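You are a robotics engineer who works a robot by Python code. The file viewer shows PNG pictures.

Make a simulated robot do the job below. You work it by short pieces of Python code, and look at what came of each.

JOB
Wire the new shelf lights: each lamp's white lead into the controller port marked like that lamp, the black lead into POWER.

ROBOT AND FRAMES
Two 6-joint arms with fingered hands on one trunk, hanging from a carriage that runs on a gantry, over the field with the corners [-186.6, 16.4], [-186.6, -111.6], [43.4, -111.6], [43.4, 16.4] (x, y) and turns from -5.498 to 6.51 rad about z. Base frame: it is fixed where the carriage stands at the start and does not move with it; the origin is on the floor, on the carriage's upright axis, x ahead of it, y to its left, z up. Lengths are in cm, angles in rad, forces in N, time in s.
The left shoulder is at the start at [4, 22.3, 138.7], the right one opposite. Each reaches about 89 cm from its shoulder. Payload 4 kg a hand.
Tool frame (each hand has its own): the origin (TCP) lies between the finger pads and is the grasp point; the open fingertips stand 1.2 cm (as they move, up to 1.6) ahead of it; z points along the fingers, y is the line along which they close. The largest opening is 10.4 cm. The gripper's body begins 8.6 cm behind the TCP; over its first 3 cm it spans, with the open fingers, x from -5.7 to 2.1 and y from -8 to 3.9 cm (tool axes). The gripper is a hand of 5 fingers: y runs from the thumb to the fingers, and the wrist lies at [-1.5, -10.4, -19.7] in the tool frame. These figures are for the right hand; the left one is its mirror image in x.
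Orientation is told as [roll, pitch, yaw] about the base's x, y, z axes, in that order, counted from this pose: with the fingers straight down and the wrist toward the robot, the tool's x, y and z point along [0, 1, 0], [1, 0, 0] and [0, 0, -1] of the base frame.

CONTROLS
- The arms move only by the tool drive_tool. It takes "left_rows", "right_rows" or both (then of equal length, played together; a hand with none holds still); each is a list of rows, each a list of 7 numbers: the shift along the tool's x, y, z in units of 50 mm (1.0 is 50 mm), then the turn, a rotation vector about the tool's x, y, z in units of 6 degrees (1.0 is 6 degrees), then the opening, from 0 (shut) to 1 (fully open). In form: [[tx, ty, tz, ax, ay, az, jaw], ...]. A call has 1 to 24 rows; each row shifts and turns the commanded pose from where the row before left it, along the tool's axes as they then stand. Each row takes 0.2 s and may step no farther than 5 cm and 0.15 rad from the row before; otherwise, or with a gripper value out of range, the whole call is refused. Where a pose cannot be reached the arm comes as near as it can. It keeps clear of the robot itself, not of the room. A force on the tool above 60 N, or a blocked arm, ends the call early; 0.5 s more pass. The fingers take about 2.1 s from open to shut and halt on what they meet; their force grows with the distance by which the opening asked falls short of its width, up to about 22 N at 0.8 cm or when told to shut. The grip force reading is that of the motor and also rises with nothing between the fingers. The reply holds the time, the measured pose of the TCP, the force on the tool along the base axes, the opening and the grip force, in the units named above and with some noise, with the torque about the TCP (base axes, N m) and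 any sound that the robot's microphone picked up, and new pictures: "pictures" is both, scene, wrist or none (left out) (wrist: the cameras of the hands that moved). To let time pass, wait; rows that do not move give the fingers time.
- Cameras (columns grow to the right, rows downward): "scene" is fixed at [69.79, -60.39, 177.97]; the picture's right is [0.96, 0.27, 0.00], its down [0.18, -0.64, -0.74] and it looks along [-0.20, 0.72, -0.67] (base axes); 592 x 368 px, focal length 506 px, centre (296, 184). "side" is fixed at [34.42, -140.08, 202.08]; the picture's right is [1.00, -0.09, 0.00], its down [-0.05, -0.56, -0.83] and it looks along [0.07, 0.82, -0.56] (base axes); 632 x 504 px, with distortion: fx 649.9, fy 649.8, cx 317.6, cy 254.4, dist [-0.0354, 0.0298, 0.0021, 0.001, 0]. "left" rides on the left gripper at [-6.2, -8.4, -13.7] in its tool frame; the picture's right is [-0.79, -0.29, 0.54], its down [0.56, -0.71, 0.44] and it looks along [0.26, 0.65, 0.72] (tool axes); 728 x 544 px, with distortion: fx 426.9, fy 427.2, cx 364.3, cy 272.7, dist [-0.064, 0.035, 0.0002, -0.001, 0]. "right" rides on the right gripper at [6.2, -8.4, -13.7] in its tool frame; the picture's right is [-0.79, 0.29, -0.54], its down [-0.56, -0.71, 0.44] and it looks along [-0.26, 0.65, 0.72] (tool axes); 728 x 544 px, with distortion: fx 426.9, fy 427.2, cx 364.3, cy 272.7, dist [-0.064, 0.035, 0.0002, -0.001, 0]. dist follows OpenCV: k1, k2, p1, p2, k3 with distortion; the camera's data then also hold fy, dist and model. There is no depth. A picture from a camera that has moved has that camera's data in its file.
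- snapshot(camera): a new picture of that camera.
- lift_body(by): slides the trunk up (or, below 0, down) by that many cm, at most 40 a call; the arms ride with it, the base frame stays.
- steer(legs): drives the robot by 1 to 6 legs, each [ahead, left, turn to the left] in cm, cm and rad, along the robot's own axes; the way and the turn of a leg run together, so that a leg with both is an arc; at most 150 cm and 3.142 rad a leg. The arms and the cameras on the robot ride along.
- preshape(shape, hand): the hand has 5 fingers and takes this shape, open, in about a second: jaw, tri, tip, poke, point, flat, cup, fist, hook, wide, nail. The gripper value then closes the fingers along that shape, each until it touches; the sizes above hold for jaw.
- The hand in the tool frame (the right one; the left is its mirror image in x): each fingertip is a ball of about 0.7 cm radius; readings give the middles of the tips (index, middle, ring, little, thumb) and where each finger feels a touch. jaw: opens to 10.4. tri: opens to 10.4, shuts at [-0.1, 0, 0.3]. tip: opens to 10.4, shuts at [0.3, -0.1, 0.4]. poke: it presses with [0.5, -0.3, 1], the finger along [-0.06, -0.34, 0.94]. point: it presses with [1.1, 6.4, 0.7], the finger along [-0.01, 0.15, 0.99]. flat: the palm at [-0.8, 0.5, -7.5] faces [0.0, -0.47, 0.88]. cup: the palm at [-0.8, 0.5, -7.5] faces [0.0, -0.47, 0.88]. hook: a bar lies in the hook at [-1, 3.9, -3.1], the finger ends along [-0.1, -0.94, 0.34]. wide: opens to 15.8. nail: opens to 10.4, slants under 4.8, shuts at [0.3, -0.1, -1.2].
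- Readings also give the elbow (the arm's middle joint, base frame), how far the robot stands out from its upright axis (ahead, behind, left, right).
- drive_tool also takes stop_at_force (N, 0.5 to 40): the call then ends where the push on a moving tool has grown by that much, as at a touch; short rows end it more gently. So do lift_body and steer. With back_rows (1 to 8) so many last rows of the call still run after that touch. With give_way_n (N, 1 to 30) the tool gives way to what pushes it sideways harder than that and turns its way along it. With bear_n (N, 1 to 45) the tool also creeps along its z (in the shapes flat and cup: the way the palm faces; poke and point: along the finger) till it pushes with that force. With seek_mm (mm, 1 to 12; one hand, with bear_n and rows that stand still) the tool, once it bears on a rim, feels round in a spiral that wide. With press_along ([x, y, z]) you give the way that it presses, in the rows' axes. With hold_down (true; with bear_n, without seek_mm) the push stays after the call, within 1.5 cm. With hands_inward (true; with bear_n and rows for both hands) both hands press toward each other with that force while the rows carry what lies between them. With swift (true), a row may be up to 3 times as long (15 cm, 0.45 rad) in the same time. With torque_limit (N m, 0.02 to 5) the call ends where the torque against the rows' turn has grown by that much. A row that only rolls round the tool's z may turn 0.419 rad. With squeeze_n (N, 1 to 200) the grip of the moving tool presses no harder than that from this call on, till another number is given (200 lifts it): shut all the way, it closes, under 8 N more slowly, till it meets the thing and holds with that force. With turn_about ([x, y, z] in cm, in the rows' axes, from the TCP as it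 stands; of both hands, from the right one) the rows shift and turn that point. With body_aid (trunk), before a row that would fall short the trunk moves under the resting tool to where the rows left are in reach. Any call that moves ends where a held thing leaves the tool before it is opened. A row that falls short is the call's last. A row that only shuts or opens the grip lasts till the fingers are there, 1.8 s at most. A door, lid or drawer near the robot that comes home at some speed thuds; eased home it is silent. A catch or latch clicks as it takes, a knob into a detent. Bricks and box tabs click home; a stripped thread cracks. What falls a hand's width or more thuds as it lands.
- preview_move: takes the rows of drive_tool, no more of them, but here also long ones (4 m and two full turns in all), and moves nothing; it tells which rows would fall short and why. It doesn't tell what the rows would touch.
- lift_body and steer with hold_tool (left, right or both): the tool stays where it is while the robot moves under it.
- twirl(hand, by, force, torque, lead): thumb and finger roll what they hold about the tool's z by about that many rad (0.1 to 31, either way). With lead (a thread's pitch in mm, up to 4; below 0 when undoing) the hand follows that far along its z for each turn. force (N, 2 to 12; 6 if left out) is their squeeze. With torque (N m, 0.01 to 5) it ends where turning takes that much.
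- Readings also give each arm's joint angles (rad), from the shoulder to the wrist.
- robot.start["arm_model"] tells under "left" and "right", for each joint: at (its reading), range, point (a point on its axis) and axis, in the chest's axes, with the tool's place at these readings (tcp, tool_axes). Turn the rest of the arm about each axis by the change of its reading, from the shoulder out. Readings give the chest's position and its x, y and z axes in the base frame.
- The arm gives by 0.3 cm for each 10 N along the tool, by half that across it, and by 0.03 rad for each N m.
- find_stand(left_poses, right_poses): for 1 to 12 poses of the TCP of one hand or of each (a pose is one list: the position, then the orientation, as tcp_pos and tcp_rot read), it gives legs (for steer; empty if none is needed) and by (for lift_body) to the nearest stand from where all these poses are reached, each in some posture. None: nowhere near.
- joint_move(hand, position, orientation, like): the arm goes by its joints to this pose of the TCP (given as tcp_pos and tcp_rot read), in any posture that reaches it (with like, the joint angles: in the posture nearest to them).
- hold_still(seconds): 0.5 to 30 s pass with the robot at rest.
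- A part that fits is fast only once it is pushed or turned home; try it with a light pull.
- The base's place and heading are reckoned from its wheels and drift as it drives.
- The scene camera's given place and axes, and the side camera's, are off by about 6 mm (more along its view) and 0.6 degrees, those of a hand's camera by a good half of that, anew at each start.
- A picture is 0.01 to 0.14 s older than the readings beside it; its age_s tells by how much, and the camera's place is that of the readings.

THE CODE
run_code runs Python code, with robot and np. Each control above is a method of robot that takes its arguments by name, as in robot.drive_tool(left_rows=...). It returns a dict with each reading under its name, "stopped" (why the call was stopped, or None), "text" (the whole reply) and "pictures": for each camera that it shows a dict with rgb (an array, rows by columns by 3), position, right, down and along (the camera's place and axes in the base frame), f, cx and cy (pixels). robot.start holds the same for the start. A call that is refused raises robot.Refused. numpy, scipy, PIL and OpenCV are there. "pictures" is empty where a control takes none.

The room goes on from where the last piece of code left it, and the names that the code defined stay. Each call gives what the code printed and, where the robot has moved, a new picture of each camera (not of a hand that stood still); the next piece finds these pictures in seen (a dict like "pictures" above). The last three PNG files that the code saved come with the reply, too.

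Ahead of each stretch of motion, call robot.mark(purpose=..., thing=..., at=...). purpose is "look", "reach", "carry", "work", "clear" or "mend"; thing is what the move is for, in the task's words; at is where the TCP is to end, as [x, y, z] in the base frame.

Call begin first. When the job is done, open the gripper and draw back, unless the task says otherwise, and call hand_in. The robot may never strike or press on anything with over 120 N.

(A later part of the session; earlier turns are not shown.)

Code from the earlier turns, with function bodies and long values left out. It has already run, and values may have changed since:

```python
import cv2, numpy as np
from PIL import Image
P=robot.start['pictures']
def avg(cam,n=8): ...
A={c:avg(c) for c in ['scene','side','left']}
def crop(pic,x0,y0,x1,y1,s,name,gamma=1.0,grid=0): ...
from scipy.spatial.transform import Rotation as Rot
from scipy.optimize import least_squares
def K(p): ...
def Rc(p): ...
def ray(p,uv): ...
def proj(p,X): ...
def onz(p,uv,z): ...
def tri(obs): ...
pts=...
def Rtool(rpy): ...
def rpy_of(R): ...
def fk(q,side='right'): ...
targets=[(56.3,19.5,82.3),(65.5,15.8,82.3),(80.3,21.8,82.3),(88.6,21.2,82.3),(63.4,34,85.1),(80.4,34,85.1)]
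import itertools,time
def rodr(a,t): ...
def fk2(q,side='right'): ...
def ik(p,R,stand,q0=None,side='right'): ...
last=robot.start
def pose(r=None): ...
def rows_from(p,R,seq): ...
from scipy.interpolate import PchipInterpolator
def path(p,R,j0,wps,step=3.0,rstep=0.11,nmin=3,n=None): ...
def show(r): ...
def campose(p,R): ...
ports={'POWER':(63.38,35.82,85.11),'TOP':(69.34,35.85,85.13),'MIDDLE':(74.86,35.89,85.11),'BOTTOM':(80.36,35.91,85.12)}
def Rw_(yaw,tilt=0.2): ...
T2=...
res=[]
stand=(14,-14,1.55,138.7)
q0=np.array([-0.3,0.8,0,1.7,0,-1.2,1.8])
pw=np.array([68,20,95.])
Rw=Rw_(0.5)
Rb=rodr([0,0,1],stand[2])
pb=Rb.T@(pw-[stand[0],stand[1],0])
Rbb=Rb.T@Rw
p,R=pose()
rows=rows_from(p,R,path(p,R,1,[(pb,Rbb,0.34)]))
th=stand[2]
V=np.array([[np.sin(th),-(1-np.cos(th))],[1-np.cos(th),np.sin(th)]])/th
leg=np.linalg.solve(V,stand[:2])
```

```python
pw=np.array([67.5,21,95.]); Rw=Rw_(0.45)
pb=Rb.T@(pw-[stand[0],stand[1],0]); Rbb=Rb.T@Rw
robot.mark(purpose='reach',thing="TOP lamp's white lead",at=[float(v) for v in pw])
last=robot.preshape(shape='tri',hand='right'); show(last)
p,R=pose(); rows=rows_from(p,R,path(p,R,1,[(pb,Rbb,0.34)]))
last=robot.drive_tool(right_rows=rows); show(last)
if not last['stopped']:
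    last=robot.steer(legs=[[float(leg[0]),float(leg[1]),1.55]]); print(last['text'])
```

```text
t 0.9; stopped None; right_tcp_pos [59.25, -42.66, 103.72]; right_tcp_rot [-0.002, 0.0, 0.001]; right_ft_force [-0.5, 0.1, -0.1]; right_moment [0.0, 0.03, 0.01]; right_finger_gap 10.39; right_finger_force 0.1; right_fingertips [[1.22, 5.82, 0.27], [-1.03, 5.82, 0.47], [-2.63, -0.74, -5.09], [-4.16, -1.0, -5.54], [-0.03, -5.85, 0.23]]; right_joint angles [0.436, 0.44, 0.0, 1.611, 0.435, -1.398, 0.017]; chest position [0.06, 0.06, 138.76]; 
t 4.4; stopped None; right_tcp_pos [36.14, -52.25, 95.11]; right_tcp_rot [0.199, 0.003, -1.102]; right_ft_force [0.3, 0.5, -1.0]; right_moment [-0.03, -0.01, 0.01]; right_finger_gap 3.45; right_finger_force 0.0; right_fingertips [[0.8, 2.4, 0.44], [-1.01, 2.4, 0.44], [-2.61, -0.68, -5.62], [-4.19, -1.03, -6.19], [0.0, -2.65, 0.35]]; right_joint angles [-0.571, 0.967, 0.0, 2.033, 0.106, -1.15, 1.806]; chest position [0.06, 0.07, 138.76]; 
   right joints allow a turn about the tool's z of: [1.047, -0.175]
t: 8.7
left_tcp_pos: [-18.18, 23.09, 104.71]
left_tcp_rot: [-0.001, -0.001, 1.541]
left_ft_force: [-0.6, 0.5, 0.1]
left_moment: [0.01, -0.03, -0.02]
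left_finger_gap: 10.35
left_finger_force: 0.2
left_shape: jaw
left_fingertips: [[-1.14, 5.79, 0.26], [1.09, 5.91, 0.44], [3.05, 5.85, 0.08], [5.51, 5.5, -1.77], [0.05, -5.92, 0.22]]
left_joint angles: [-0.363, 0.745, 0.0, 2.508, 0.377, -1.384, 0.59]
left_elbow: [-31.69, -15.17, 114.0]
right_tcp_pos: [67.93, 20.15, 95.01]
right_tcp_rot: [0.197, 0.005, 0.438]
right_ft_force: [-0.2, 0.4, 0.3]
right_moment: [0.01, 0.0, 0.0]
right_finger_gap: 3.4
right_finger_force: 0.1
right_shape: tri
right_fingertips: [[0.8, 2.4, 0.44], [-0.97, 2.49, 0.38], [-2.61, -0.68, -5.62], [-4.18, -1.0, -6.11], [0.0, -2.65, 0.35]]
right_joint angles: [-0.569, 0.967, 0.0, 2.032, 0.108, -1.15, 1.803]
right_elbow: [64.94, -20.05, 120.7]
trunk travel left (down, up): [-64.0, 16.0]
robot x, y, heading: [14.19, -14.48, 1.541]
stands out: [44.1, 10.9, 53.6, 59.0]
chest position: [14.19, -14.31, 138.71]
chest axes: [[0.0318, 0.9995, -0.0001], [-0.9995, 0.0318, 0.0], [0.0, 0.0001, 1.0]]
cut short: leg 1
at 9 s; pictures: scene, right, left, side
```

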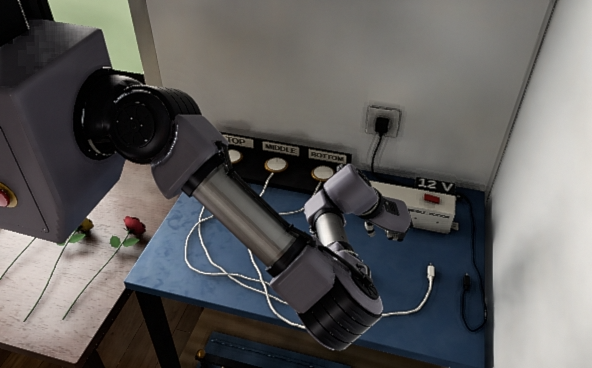

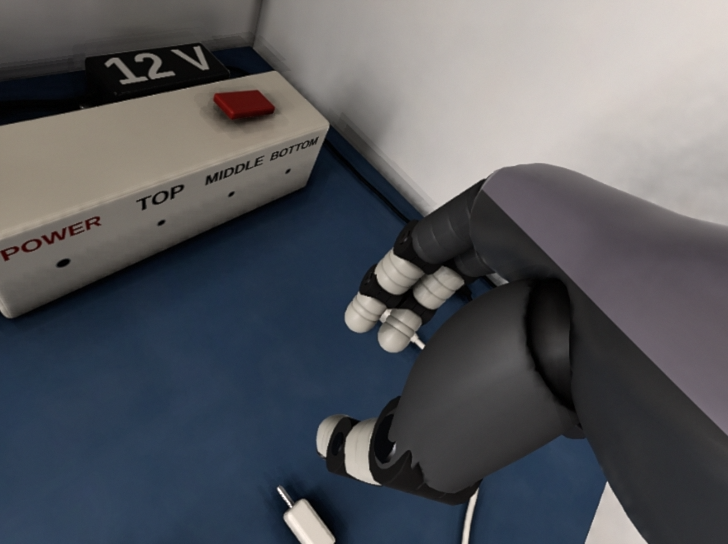

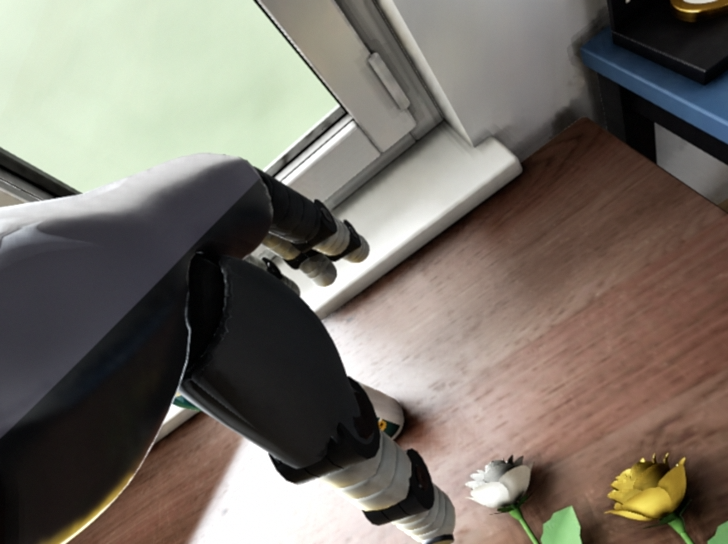

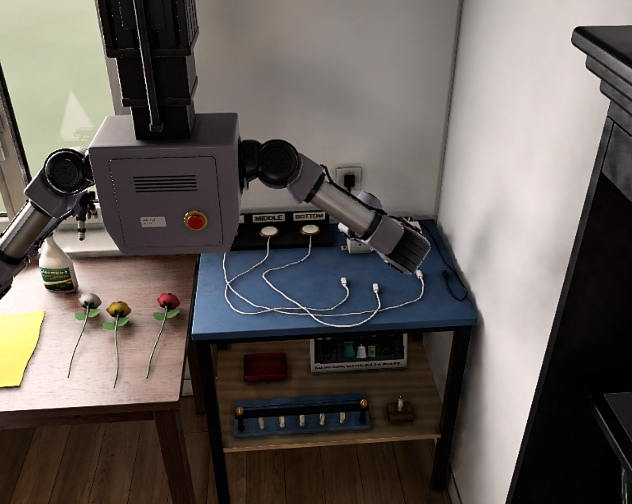

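```python
def avg(cam,n=6):
    ims=[];ps=[];Ms=[];tp=[];tr=[];ft=[]
    for i in range(n):
        r=robot.snapshot(camera=cam)
        p=r['pictures'][cam]; ims.append(p['rgb'].astype(np.float32)); ps.append(p['position']); Ms.append([p['right'],p['down'],p['along']])
        if 'right_tcp_pos' in r: tp.append(r['right_tcp_pos']);tr.append(r['right_tcp_rot']);ft.append(r['right_fingertips'])
    q=dict(p); q['rgb']=np.clip(np.mean(ims,0)+.5,0,255).astype(np.uint8); q['position']=np.mean(ps,0); q['right'],q['down'],q['along']=np.mean(Ms,0)
    q['psd']=np.std(ps,0)
    if tp: q['tp']=np.mean(tp,0);q['tr']=np.mean(tr,0);q['ft']=np.mean(ft,0)
    return q
V1=avg('right'); print(V1['position'],V1['psd'],V1.get('tp'),V1.get('tr'))
print(robot.snapshot(camera='right').keys())
def blob(pic,uv,r=7):
    g=pic['rgb'].astype(float).mean(2); u,v=uv
    for it in range(3):
        x0,y0=int(round(u))-r,int(round(v))-r; w=g[y0:y0+2*r+1,x0:x0+2*r+1]
        bg=np.median(w); d=np.clip(bg-w-0.3*(bg-w.min()),0,None); yy,xx=np.mgrid[:2*r+1,:2*r+1]
        u,v=x0+(d*xx).sum()/d.sum(),y0+(d*yy).sum()/d.sum()
    return np.array([u,v])
h1={k:blob(V1,uv,r) for k,uv,r in [('POWER',(64,263),11),('TOP',(161,222),7),('MIDDLE',(231,194),7),('BOTTOM',(288,171),6)]}
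for k in h1: print(k,h1[k],proj(V1,ports[k]),tri([(V1,h1[k]),(A['left'],pts[k]['left'])]))
crop(V1,0,60,360,330,3.5,'a.png',0.8,20)
crop(V1,260,270,480,544,4,'b.png',0.8,10)
S1=avg('side'); crop(S1,205,235,430,335,6,'c.png',0.8,10)
```

```text
[ 58.85  19.46 109.57] [0. 0. 0.] None None
dict_keys(['stopped', 'text', 'taken', 'pictures'])
POWER [ 62.85 262.69] [ 64.4  260.29] (array([63.34, 35.94, 85.24]), [array([-0.64, -4.76]), array([2.41, 0.16])])
TOP [160.85 222.38] [159.21 221.23] (array([69.57, 36.06, 85.03]), [array([-0.28, -3.65]), array([1.94, 0.25])])
MIDDLE [230.84 193.83] [227.94 193.27] (array([75.36, 36.17, 84.87]), [array([-0.05, -3.17]), array([1.74, 0.33])])
BOTTOM [287.48 170.86] [283.63 170.88] (array([81.26, 36.28, 84.68]), [array([ 0.12, -2.42]), array([1.36, 0.36])])
at 9 s; pictures: a.png, b.png, c.png
```

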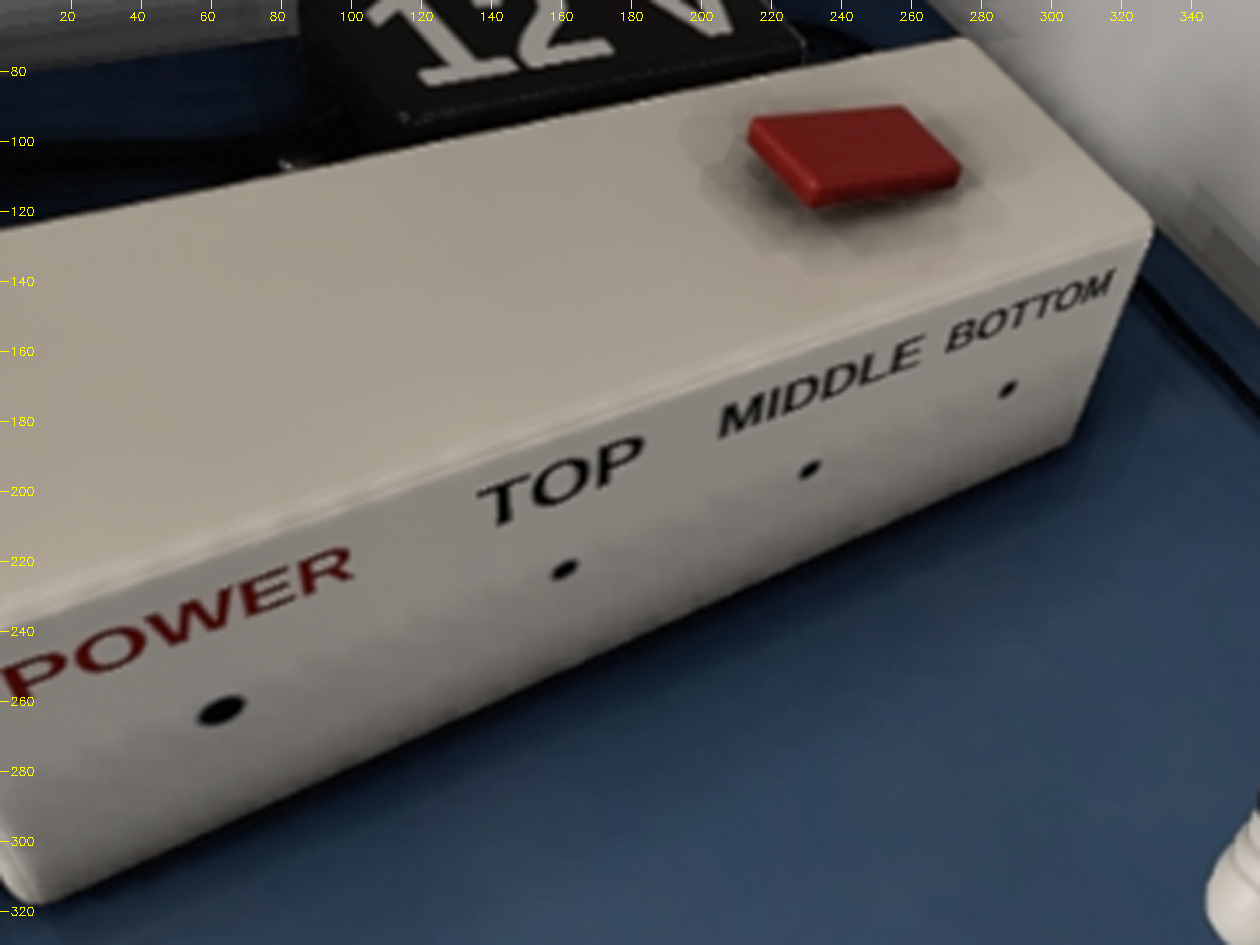

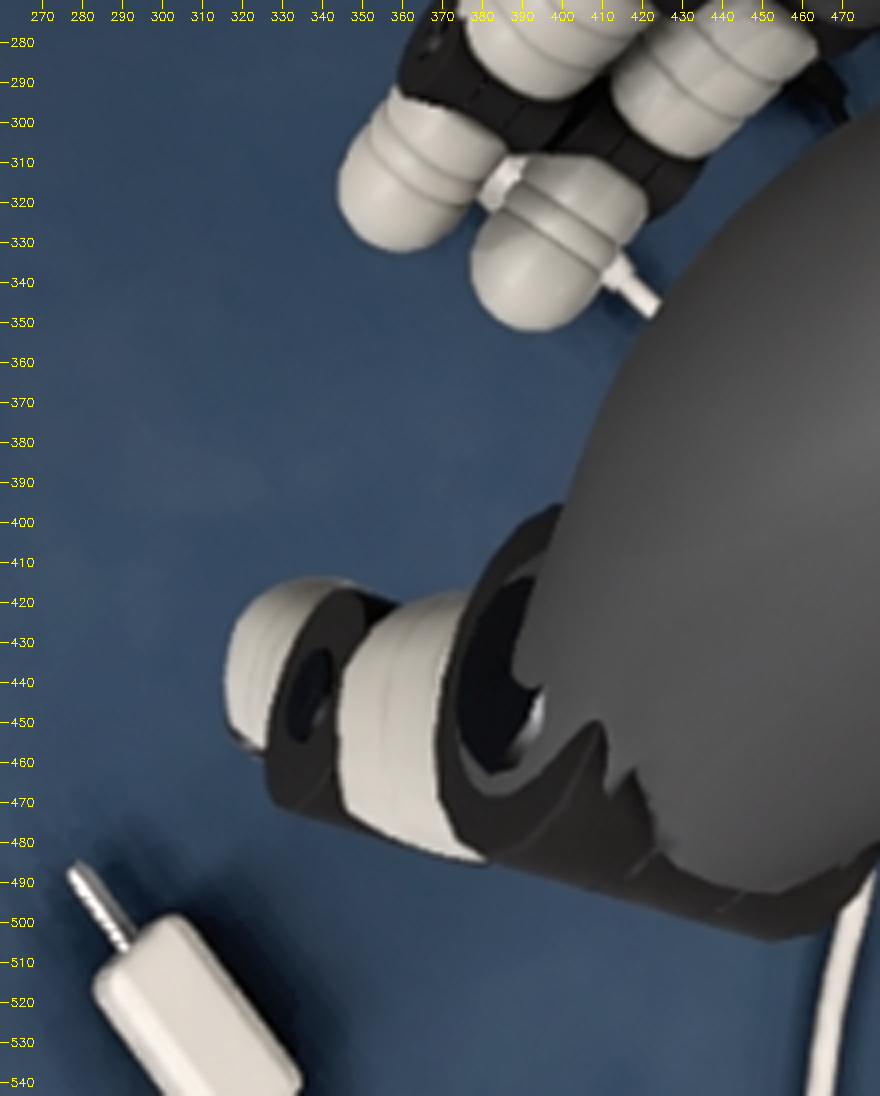

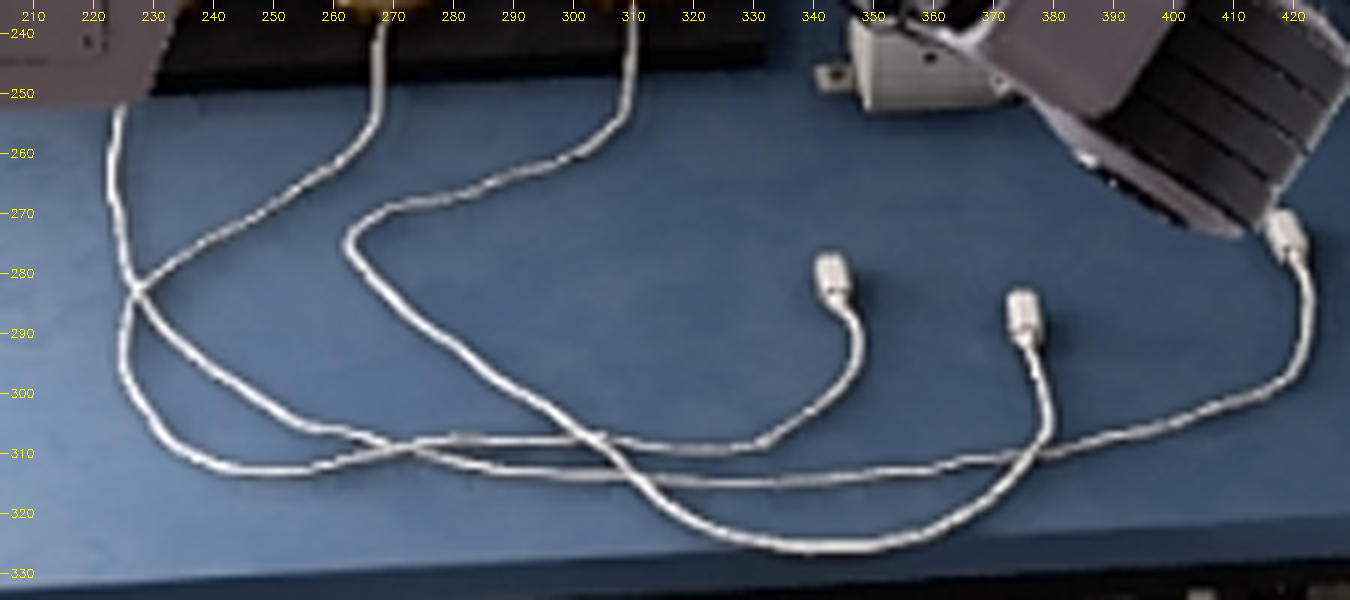

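```python
views={'scene':A['scene'],'side':A['side'],'left':A['left'],'V1':V1}
hA={k:dict(scene=blob(A['scene'],pts[k]['scene'],3),side=blob(A['side'],pts[k]['side'],3),left=np.array(pts[k]['left']),V1=h1[k]) for k in h1}
OBS=dict(hA)
OBS['screwL']=pts['screwL']
OBS['red']=dict(pts['red'],V1=(243.5,101))
OBS['plugM']=dict(pts['plugM'],side=(342.7,279.8))
OBS['plugB']=dict(pts['plugB'],V1=(308.5,528))
OBS['plugT']=pts['plugT'];OBS['plugP']=pts['plugP']
OBS['tipB']=dict(left=(499.5,132.8),V1=(278.3,486))
OBS['cross']=dict(pts['cross'],side=(376.5,310))
OBS['cornerTR']=dict(left=(313,117.5),V1=(328.5,124.5),side=(421.3,230.5),scene=(454.5,213.5))
def corr(pic,d,local):
    c=dict(pic); M=Rc(pic)
    if local: c['position']=pic['position']+M.T@d[:3]; M2=Rot.from_rotvec(d[3:]).as_matrix()@M
    else: c['position']=pic['position']+d[:3]; M2=M@Rot.from_rotvec(d[3:]).as_matrix()
    c['right'],c['down'],c['along']=M2; return c
SIG={'scene':0.4,'side':0.4,'left':0.7}
def BA(views,OBS,extra=None,verbose=True):
    vn=list(views);pn=[k for k in OBS if len(OBS[k])>1]
    X0=np.array([tri([(views[c],uv) for c,uv in OBS[k].items()])[0] for k in pn])
    def unpack(x):
        he=x[:6];dv=x[6:6+6*len(vn)].reshape(-1,6);X=x[6+6*len(vn):].reshape(-1,3)
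        cams={n:corr(corr(views[n],he,True) if n[0]=='V' else views[n],dv[i],False) for i,n in enumerate(vn)}
        return he,dv,dict(zip(pn,X)),cams
    def f(x):
        he,dv,X,cams=unpack(x); r=[he[:3]/0.25,he[3:]/0.005]
        for i,n in enumerate(vn):
            sp,sr=(0.04,0.0015) if n[0]=='V' else ((0.45,0.007) if n=='left' else (0.8,0.011))
            r+=[dv[i,:3]/sp,dv[i,3:]/sr]
            ks=[k for k in pn if n in OBS[k]]
            if ks:
                e=proj(cams[n],[X[k] for k in ks]).reshape(-1,2)-np.array([OBS[k][n] for k in ks])
                s=np.array([SIG.get(n,0.5)*(1 if k in h1 else 2.2) for k in ks]); r.append((e/s[:,None]).ravel())
        Z=np.array([X[k] for k in h1]); r.append((Z[:,2]-Z[:,2].mean())/0.02)
        Zp=np.array([X[k][2] for k in ['plugM','plugB','plugT','tipB']]); r.append((Zp-Zp.mean())/0.08)
        if extra: r.append(extra(he,X,cams))
        return np.concatenate(r)
    s=least_squares(f,np.r_[np.zeros(6+6*len(vn)),X0.ravel()],x_scale='jac',loss='soft_l1')
    he,dv,X,cams=unpack(s.x); C=np.linalg.inv(s.jac.T@s.jac); sd=np.sqrt(np.diag(C))[6+6*len(vn):].reshape(-1,3)
    if verbose:
        print('cost',s.cost,'he',he[:3],he[3:]*57.3)
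        for i,k in enumerate(pn): print(k,X[k],sd[i],{c:np.round(proj(cams[c],X[k])-OBS[k][c],1).tolist() for c in OBS[k]})
    return he,X,cams
he,X,cams=BA(views,OBS)
zp=X['plugB'][2]
for n,a in {'T':[(411.5,108.3),(419,102),(434.5,87.5),(441.5,82)],'B':[(499.5,132.8),(510,125.5),(532.5,109),(542,103.5)],'M':[(513.6,203.5),(525,195.5),(548.5,177),(559,170.5)],'P':[(396.5,79.5),(401,75.5),(415.5,63),(421.5,58.5)]}.items():
    q=np.array([onz(cams['left'],uv,zp) for uv in a]); d=q[0]-q[3]; print(n,q.round(2).tolist(),'yaw',np.arctan2(-d[0],d[1]))
```

```text
cost 6.93880256042397 he [-0.05 -0.04  0.08] [-0.04 -0.02 -0.07]
POWER [63.19 35.39 85.71] [0.27 0.31 0.34] {'scene': [-0.0, -0.1], 'side': [-0.0, -0.0], 'left': [0.1, 0.1], 'V1': [0.0, -0.0]}
TOP [69.18 35.41 85.71] [0.28 0.32 0.34] {'scene': [0.1, -0.0], 'side': [-0.2, -0.0], 'left': [-0.1, -0.1], 'V1': [0.0, 0.0]}
MIDDLE [74.67 35.42 85.71] [0.31 0.32 0.34] {'scene': [-0.0, -0.1], 'side': [0.0, 0.0], 'left': [0.1, 0.0], 'V1': [0.0, -0.0]}
BOTTOM [80.17 35.44 85.71] [0.33 0.33 0.34] {'scene': [0.1, -0.0], 'side': [0.1, -0.0], 'left': [-0.0, 0.0], 'V1': [-0.0, 0.1]}
screwL [58.57 38.89 82.47] [0.33 0.39 0.46] {'scene': [0.2, 0.1], 'side': [-0.2, -0.2], 'left': [0.2, 0.0]}
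red [77.68 39.11 90.26] [0.35 0.37 0.37] {'scene': [-0.1, 0.0], 'side': [-0.1, 0.0], 'left': [-0.3, 0.2], 'V1': [0.1, 0.0]}
plugM [55.94 19.47 83.1 ] [0.29 0.32 0.35] {'scene': [-0.4, 0.2], 'left': [-0.7, 0.2], 'side': [0.2, 0.8]}
plugB [65.3  15.44 83.09] [0.27 0.28 0.35] {'scene': [-0.5, 0.7], 'side': [0.1, -0.3], 'left': [-0.1, -0.4], 'V1': [-0.1, -0.1]}
plugT [80.07 21.36 83.08] [0.34 0.34 0.35] {'scene': [-0.1, 0.2], 'side': [-0.2, -0.1], 'left': [-0.5, -0.3]}
plugP [88.31 20.8  83.01] [0.37 0.37 0.4 ] {'scene': [-0.1, 0.1], 'side': [0.1, -0.1], 'left': [-0.1, 0.0]}
tipB [65.46 18.24 83.07] [0.27 0.28 0.36] {'left': [-0.5, -1.1], 'V1': [-0.2, 0.1]}
cross [64.21  5.12 82.6 ] [0.35 0.35 0.37] {'scene': [1.2, -0.7], 'left': [3.1, 0.6], 'side': [0.3, -0.1]}
cornerTR [83.51 35.64 89.37] [0.4  0.36 0.38] {'left': [0.1, 0.3], 'V1': [0.2, -0.6], 'side': [0.4, 1.1], 'scene': [-0.8, 0.2]}
T [[79.64, 24.05, 83.09], [79.71, 22.75, 83.09], [80.13, 19.96, 83.09], [80.12, 18.8, 83.09]] yaw 0.09195870182492047
B [[65.25, 18.29, 83.09], [65.2, 16.94, 83.09], [65.2, 14.04, 83.09], [65.01, 12.96, 83.09]] yaw -0.04578099093914822
M [[55.77, 22.17, 83.09], [55.78, 20.84, 83.09], [56.02, 18.02, 83.09], [55.94, 16.89, 83.09]] yaw 0.03303579684703527
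P [[87.97, 23.07, 83.09], [88.04, 22.2, 83.09], [88.19, 19.46, 83.09], [88.1, 18.41, 83.09]] yaw 0.02875542422924701
at 9 s; pictures: none, as the robot has not moved
```

```python
def go(wps,j0=None,step=3.0,rstep=0.11,nmin=3,n=None,**kw):
    global last,JAW
    p,R=pose(); seq=path(p,R,JAW if j0 is None else j0,wps,step,rstep,nmin,n); rows=rows_from(p,R,seq)
    pv=robot.preview_move(right_rows=rows)['text']
    if 'every row is in reach' not in pv: print('PREVIEW',pv); return None
    last=robot.drive_tool(right_rows=rows,**kw); JAW=wps[-1][2]; show(last); return last
JAW=0.34
yawT=0.09
gT=np.array([80.05,21.15,83.45])
robot.mark(purpose='reach',thing="TOP lamp's white lead",at=[float(v) for v in gT])
go([((77.5,21,91),Rw_(0.18),0.34),(gT+[0,0,3.6],Rw_(yawT),0.34)])
V2=avg('right')
crop(V2,240,280,480,500,5,'a.png',0.8,10)
```

```text
t 10.7; stopped None; right_tcp_pos [79.79, 21.22, 87.22]; right_tcp_rot [0.201, -0.004, 0.097]; right_ft_force [0.1, -0.2, -0.1]; right_moment [-0.03, -0.01, -0.02]; right_finger_gap 3.4; right_finger_force 0.1; right_fingertips [[0.8, 2.4, 0.44], [-0.97, 2.49, 0.38], [-2.61, -0.68, -5.62], [-4.18, -1.0, -6.11], [0.0, -2.65, 0.35]]; right_joint angles [-0.22, 0.745, 0.0, 1.468, 0.065, -1.059, 1.723]; chest position [14.19, -14.3, 138.71]; 
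   right joints allow a turn about the tool's z of: [1.745, -1.047]
at 11 s; pictures: scene, right, side, a.png
```

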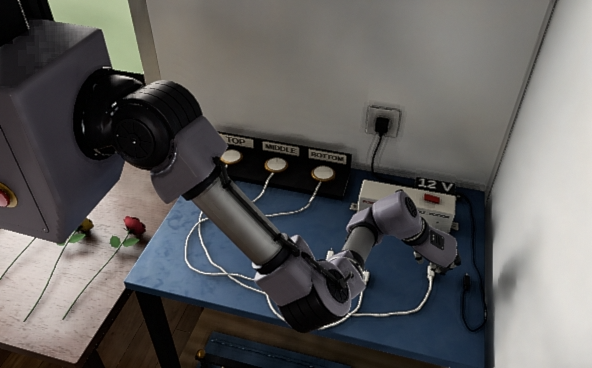

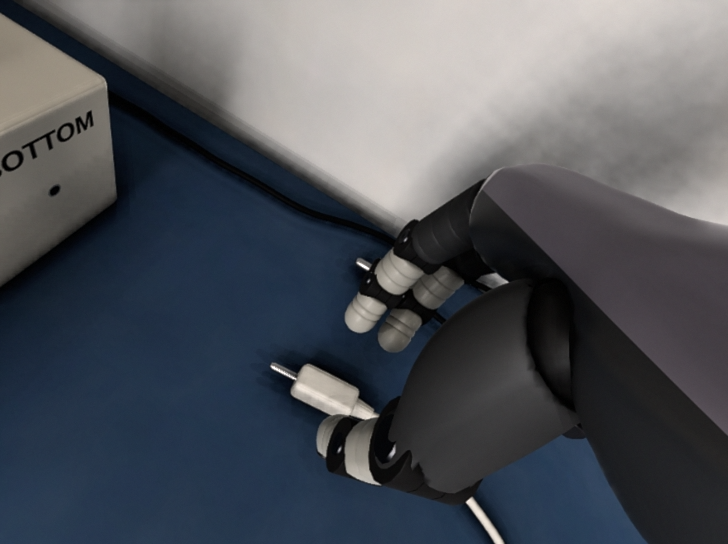

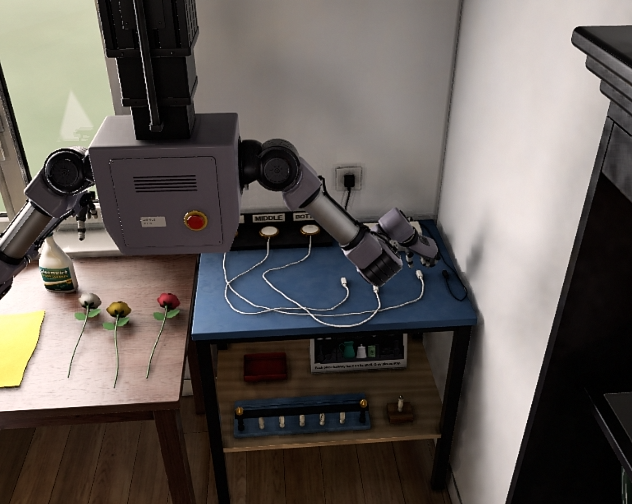

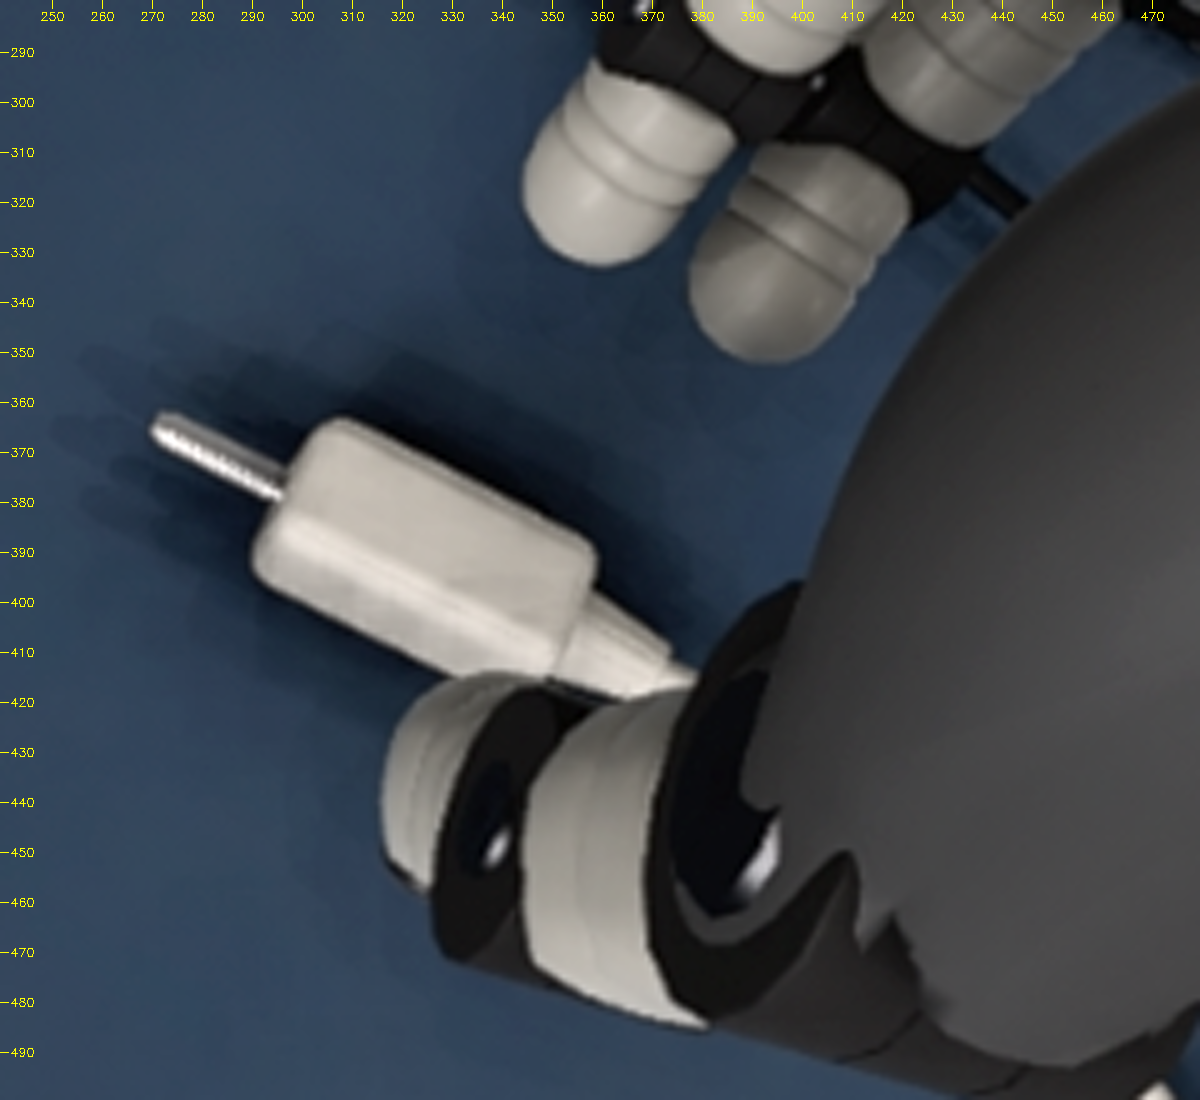

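```python
V2['tcp']=pose()
views['V2']=V2
OBS['BOTTOM']['V2']=blob(V2,(55,190),9)
OBS['cornerTR']['V2']=(105,80)
OBS['tipT']=dict(left=(411.5,108.3),V2=(271,364.5))
OBS['plugT']=dict(pts['plugT'],V2=(324.7,391.5))
OBS['tipP']=dict(left=(396.5,79.5),V2=(358,260.5))
def extra(he,X,cams):
    p,R=V2['tcp']; c=corr(V2,he,True)
    e=proj(c,[p+R@[0.8,2.4,0.44],p+R@[-0.99,2.45,0.41]])-np.array([(359.8,317.2),(393.2,336.5)])
    return np.r_[e.ravel()/2.0,(X['tipT'][2]-X['plugT'][2])/0.06]
print(extra(np.zeros(6),{'tipT':[0,0,0],'plugT':[0,0,0]},None)*2)
he,X,cams=BA(views,OBS,extra)
def plug_pts(c,R,L=3.0,W=1.6,H=1.6,rr=0.22):
    # rounded box sample points; R columns: side, axis, up
    g=[]
    d=np.random.RandomState(0).randn(150,3); d/=np.linalg.norm(d,axis=1)[:,None]
    for s in itertools.product([-1,1],repeat=3): g.append(np.array(s)*(np.array([W,L,H])/2-rr)+rr*d)
    return c+np.vstack(g)@R.T
def overlay(cam,pic,box,s,name,c,R,L=3.0,W=1.6,H=1.6,pin=1.4,pr=0.175,marks=()):
    x0,y0,x1,y1=box; crop(pic,x0,y0,x1,y1,s,name,0.8,10); a=np.array(Image.open(name))
    T=lambda uv:((np.atleast_2d(uv)-[x0,y0]+.5)*s).astype(np.int32)
    cv2.polylines(a,[cv2.convexHull(T(proj(cam,plug_pts(c,R,L,W,H))))],True,(255,0,0),1)
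    t=np.linspace(0,6.3,30); ring=np.c_[pr*np.cos(t),0*t,pr*np.sin(t)]
    pp=np.vstack([ring+[0,L/2,0],ring+[0,L/2+pin,0]])@R.T+c
    cv2.polylines(a,[cv2.convexHull(T(proj(cam,pp)))],True,(0,255,0),1)
    for m in marks: cv2.drawMarker(a,tuple(int(v) for v in T(proj(cam,m))[0]),(255,0,255),cv2.MARKER_CROSS,14,1)
    Image.fromarray(a).save(name)
d=X['tipT']-X['plugT']; yw=np.arctan2(-d[0],d[1]); print(d,yw)
overlay(cams['V2'],V2,(255,340,395,440),8,'a.png',X['plugT'],rodr([0,0,1],yw))
overlay(cams['left'],A['left'],(400,70,455,120),14,'b.png',X['plugT'],rodr([0,0,1],yw))
```

```text
[-2.76 -7.43 -3.34 -6.24  0.  ]
cost 9.059684870964915 he [-0.09 -0.16  0.26] [-0.35  0.08 -0.07]
POWER [63.32 35.67 85.74] [0.21 0.15 0.36] {'scene': [-0.0, -0.0], 'side': [0.0, -0.0], 'left': [0.2, -0.0], 'V1': [-0.0, -0.0]}
TOP [69.3  35.72 85.74] [0.23 0.15 0.36] {'scene': [0.1, -0.0], 'side': [-0.2, -0.0], 'left': [-0.0, -0.1], 'V1': [-0.0, 0.0]}
MIDDLE [74.8  35.76 85.74] [0.25 0.15 0.36] {'scene': [-0.0, -0.1], 'side': [0.0, 0.0], 'left': [0.1, 0.0], 'V1': [0.0, -0.0]}
BOTTOM [80.32 35.82 85.75] [0.26 0.14 0.36] {'scene': [0.1, -0.1], 'side': [0.0, -0.1], 'left': [-0.1, 0.1], 'V1': [-0.1, 0.0], 'V2': [0.1, 0.1]}
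screwL [58.69 39.19 82.5 ] [0.28 0.27 0.48] {'scene': [0.2, 0.1], 'side': [-0.2, -0.2], 'left': [0.1, 0.0]}
red [77.8  39.45 90.31] [0.3  0.23 0.39] {'scene': [-0.1, 0.0], 'side': [-0.1, 0.0], 'left': [-0.3, 0.1], 'V1': [0.1, 0.0]}
plugM [56.1  19.75 83.11] [0.23 0.19 0.36] {'scene': [-0.4, 0.2], 'left': [-0.6, 0.3], 'side': [0.3, 0.8]}
plugB [65.48 15.77 83.1 ] [0.21 0.12 0.36] {'scene': [-0.3, 0.6], 'side': [0.1, -0.3], 'left': [-0.2, -0.3], 'V1': [-0.1, -0.0]}
plugT [80.2  21.7  83.09] [0.24 0.11 0.36] {'scene': [-0.3, 0.3], 'side': [-0.3, -0.0], 'left': [-0.2, -0.2], 'V2': [0.0, -0.1]}
plugP [88.48 21.18 83.03] [0.31 0.22 0.41] {'scene': [-0.1, 0.1], 'side': [0.1, -0.1], 'left': [-0.0, 0.0]}
tipB [65.64 18.56 83.08] [0.21 0.11 0.36] {'left': [-0.5, -1.0], 'V1': [-0.1, 0.1]}
cross [64.38  5.42 82.6 ] [0.31 0.25 0.38] {'scene': [1.2, -0.7], 'left': [3.6, 0.7], 'side': [0.3, -0.1]}
cornerTR [83.65 36.01 89.43] [0.33 0.21 0.38] {'left': [0.0, 0.3], 'V1': [0.1, -0.8], 'side': [0.4, 1.1], 'scene': [-0.8, 0.2], 'V2': [0.0, 0.1]}
tipT [79.97 24.47 83.09] [0.24 0.1  0.36] {'left': [-0.7, -0.1], 'V2': [0.0, 0.1]}
tipP [88.38 23.48 82.99] [0.66 0.12 0.73] {'left': [-0.2, 0.1], 'V2': [0.0, 0.0]}
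[-0.23  2.77 -0.  ] 0.08121989121588484
at 11 s; pictures: a.png, b.png
```

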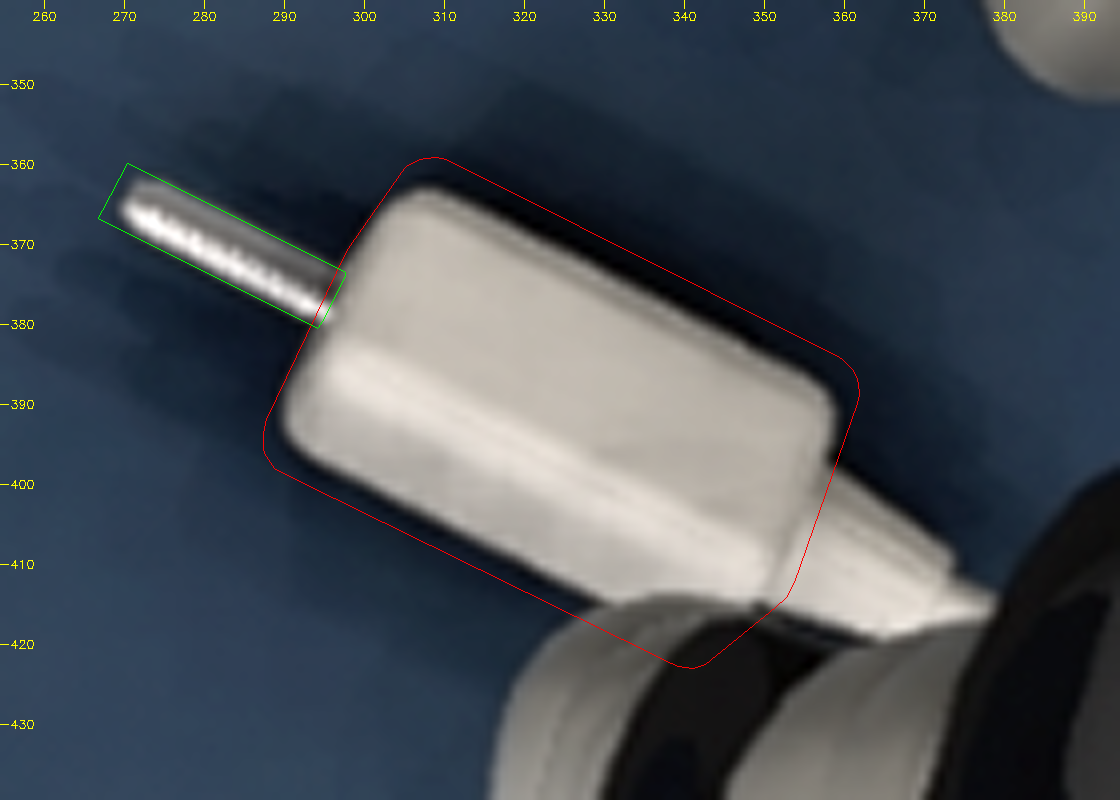

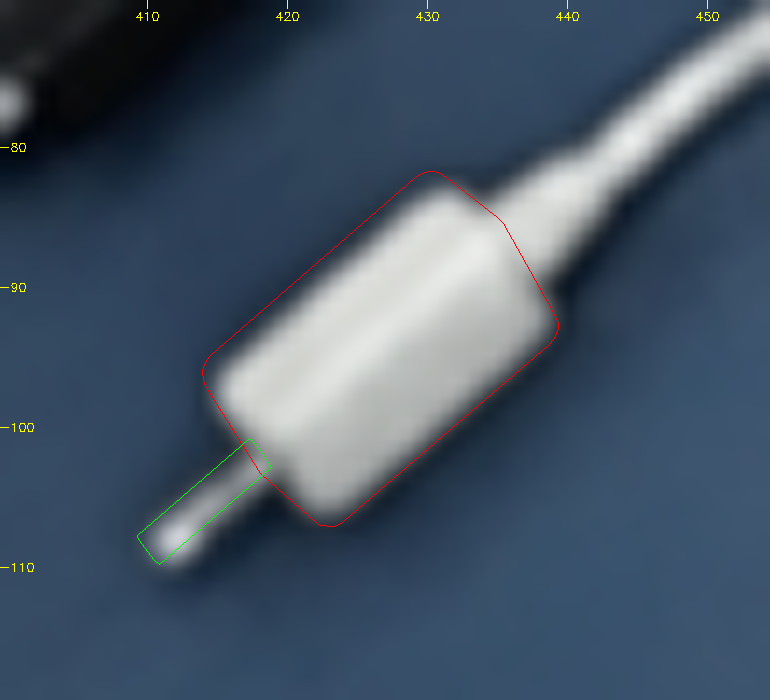

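```python
TILT=0.17
def drive(seq,**kw):
    global last,JAW
    p,R=pose(); rows=rows_from(p,R,seq)
    last=robot.drive_tool(right_rows=rows,**kw); JAW=seq[-1][2]; show(last); return last
def grasp_xy(c,yw,back=0.25):
    ax=np.array([-np.sin(yw),np.cos(yw),0]); sd=np.array([np.cos(yw),np.sin(yw),0]); return np.array(c)-back*ax+0.08*sd
yawT=0.085; g=grasp_xy(X['plugT'],yawT); Rg=Rw_(yawT,TILT); print(g)
robot.mark(purpose='reach',thing="TOP lamp's white lead",at=[float(g[0]),float(g[1]),83.7])
p,R=pose()
seq=path(p,R,JAW,[((g[0],g[1],85.6),Rg,0.31),((g[0],g[1],84.3),Rg,0.29)],n=6)
seq+=[(np.array([g[0],g[1],z]),Rg,0.29) for z in np.arange(84.18,83.1,-0.12)]
drive(seq,stop_at_force=2.0)
V3=avg('right'); V3['tcp']=pose()
crop(V3,240,280,480,500,5,'a.png',0.8,10)
```

```text
[80.3  21.45 83.09]
t 14.3; stopped stopped in row 15 (right hand): the force on the tool changed by as much as was asked; the commanded pose now lies on the row's line, as far along as the tool got; right_tcp_pos [80.4, 21.49, 83.43]; right_tcp_rot [0.171, -0.002, 0.079]; right_ft_force [0.8, 1.1, 2.2]; right_moment [0.06, -0.03, 0.01]; right_finger_gap 2.94; right_finger_force 0.1; right_fingertips [[0.81, 2.22, 0.36], [-0.96, 2.19, 0.45], [-2.61, -0.68, -5.62], [-4.18, -1.0, -6.11], [0.03, -2.38, 0.27]]; right_joint angles [-0.117, 0.653, 0.0, 1.292, -0.005, -0.997, 1.66]; chest position [14.22, -14.3, 138.71]; 
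   right_touch: [-, [-1.45, 1.99, 1.19], -, -, -]
   right joints allow a turn about the tool's z of: [1.396, -0.873]
   stopped in row 15 (right hand): the force on the tool changed by as much as was asked; the commanded pose now lies on the row's line, as far along as the tool got
at 14 s; pictures: scene, right, side, a.png
```

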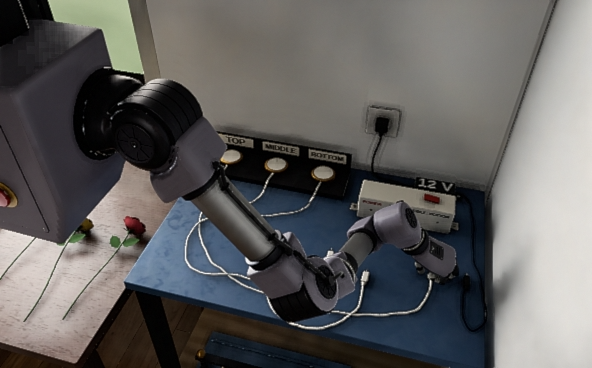

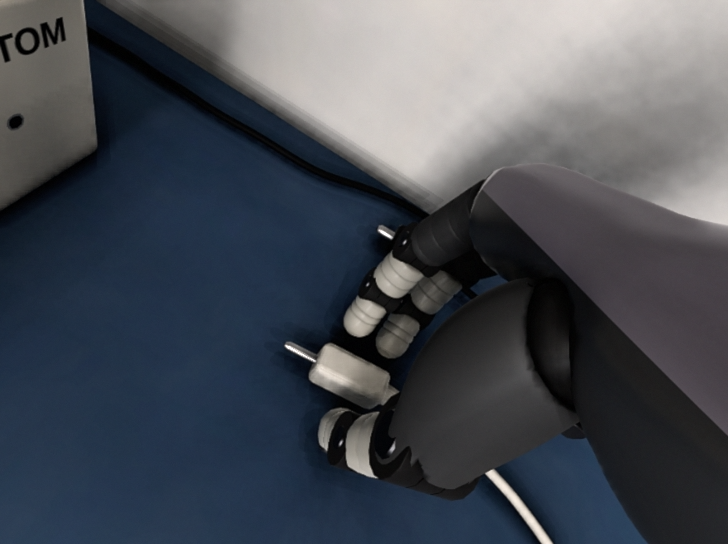

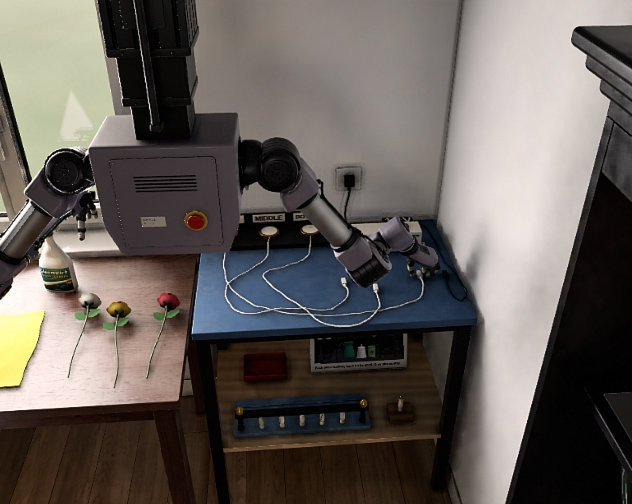

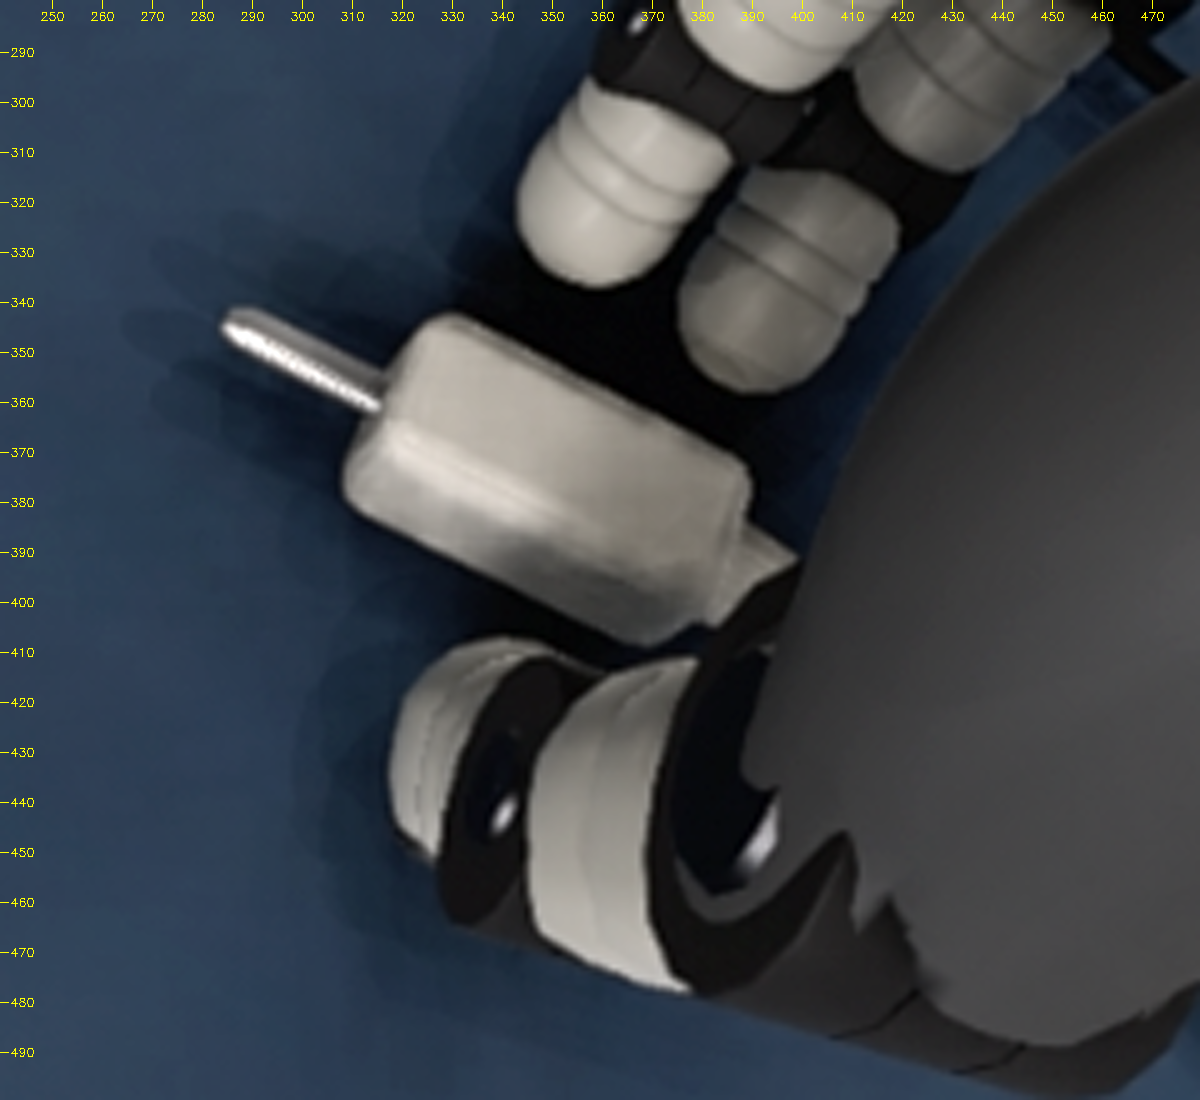

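```python
views['V3']=V3
OBS['BOTTOM']['V3']=blob(V3,(15,121),11)
OBS['tipT']['V3']=(285.5,343.3); OBS['plugT']['V3']=(348.8,375.5)
OBS['tipP']['V3']=(379,229.5)
ZT=82.15
def extra(he,X,cams):
    p,R=V2['tcp']; c=corr(V2,he,True)
    e=proj(c,[p+R@[0.8,2.4,0.44],p+R@[-0.99,2.45,0.41]])-np.array([(359.8,317.2),(393.2,336.5)])
    return np.r_[e.ravel()/2.0,(X['tipT'][2]-X['plugT'][2])/0.06,(X['plugT'][2]-ZT-0.7)/0.08]
he,X,cams=BA(views,OBS,extra)
d=X['tipT']-X['plugT']; yw=np.arctan2(-d[0],d[1]); print(d,yw)
p,R=pose(); print('plug in tool',R.T@(X['plugT']-p),'tip',R.T@(X['tipT']-p),'base',X['plugT']-p)
overlay(cams['V3'],V3,(270,320,410,420),8,'a.png',X['plugT'],rodr([0,0,1],yw),2.8,1.4,1.4)
```

```text
cost 12.325230454939842 he [-0.06 -0.22  0.4 ] [-0.12  0.2  -0.02]
POWER [63.36 35.74 85.51] [0.15 0.14 0.16] {'scene': [0.0, -0.1], 'side': [-0.0, -0.0], 'left': [0.2, 0.0], 'V1': [0.0, -0.0]}
TOP [69.36 35.77 85.51] [0.15 0.13 0.16] {'scene': [0.1, -0.0], 'side': [-0.2, -0.0], 'left': [-0.1, -0.1], 'V1': [-0.0, 0.0]}
MIDDLE [74.86 35.8  85.51] [0.16 0.13 0.16] {'scene': [0.0, -0.1], 'side': [0.0, -0.0], 'left': [0.1, -0.0], 'V1': [-0.0, -0.0]}
BOTTOM [80.37 35.85 85.51] [0.16 0.13 0.16] {'scene': [0.0, -0.1], 'side': [0.0, -0.1], 'left': [-0.1, 0.1], 'V1': [-0.2, -0.0], 'V2': [0.0, 0.2], 'V3': [0.1, -0.1]}
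screwL [58.73 39.27 82.25] [0.23 0.26 0.32] {'scene': [0.2, 0.1], 'side': [-0.3, -0.2], 'left': [0.1, 0.0]}
red [77.87 39.49 90.08] [0.23 0.22 0.24] {'scene': [-0.1, 0.0], 'side': [-0.1, -0.0], 'left': [-0.2, 0.1], 'V1': [0.1, 0.0]}
plugM [56.11 19.76 82.88] [0.2  0.19 0.13] {'scene': [-0.4, 0.3], 'left': [-0.7, 0.3], 'side': [0.2, 0.8]}
plugB [65.53 15.74 82.87] [0.13 0.11 0.13] {'scene': [-0.3, 0.8], 'side': [0.2, -0.2], 'left': [-0.3, -0.5], 'V1': [-0.2, -0.0]}
plugT [80.24 21.67 82.85] [0.12 0.08 0.08] {'scene': [-0.3, 0.4], 'side': [-0.2, 0.0], 'left': [-0.1, -0.3], 'V2': [-0.2, -0.2], 'V3': [0.1, 0.0]}
plugP [88.54 21.17 82.8 ] [0.23 0.22 0.26] {'scene': [-0.1, 0.1], 'side': [0.1, -0.1], 'left': [-0.1, 0.0]}
tipB [65.69 18.54 82.85] [0.13 0.11 0.13] {'left': [-0.6, -1.2], 'V1': [-0.2, 0.1]}
cross [64.39  5.39 82.4 ] [0.27 0.24 0.24] {'scene': [1.2, -0.7], 'left': [3.2, 0.6], 'side': [0.3, -0.1]}
cornerTR [83.74 36.05 89.2 ] [0.24 0.21 0.23] {'left': [-0.0, 0.3], 'V1': [0.2, -0.9], 'side': [0.4, 1.1], 'scene': [-0.7, 0.2], 'V2': [-0.0, 0.2]}
tipT [80.02 24.44 82.85] [0.12 0.08 0.1 ] {'left': [-0.5, -0.3], 'V2': [0.1, 0.1], 'V3': [-0.1, -0.0]}
tipP [88.56 23.43 82.57] [0.54 0.1  0.52] {'left': [0.3, 0.4], 'V2': [0.1, 0.5], 'V3': [-0.0, -0.5]}
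[-0.22  2.77 -0.  ] 0.08023181407480451
plug in tool [ 0.09 -0.14  0.6 ] tip [ 2.83 -0.15  1.07] base [-0.16  0.18 -0.58]
at 14 s; pictures: a.png
```

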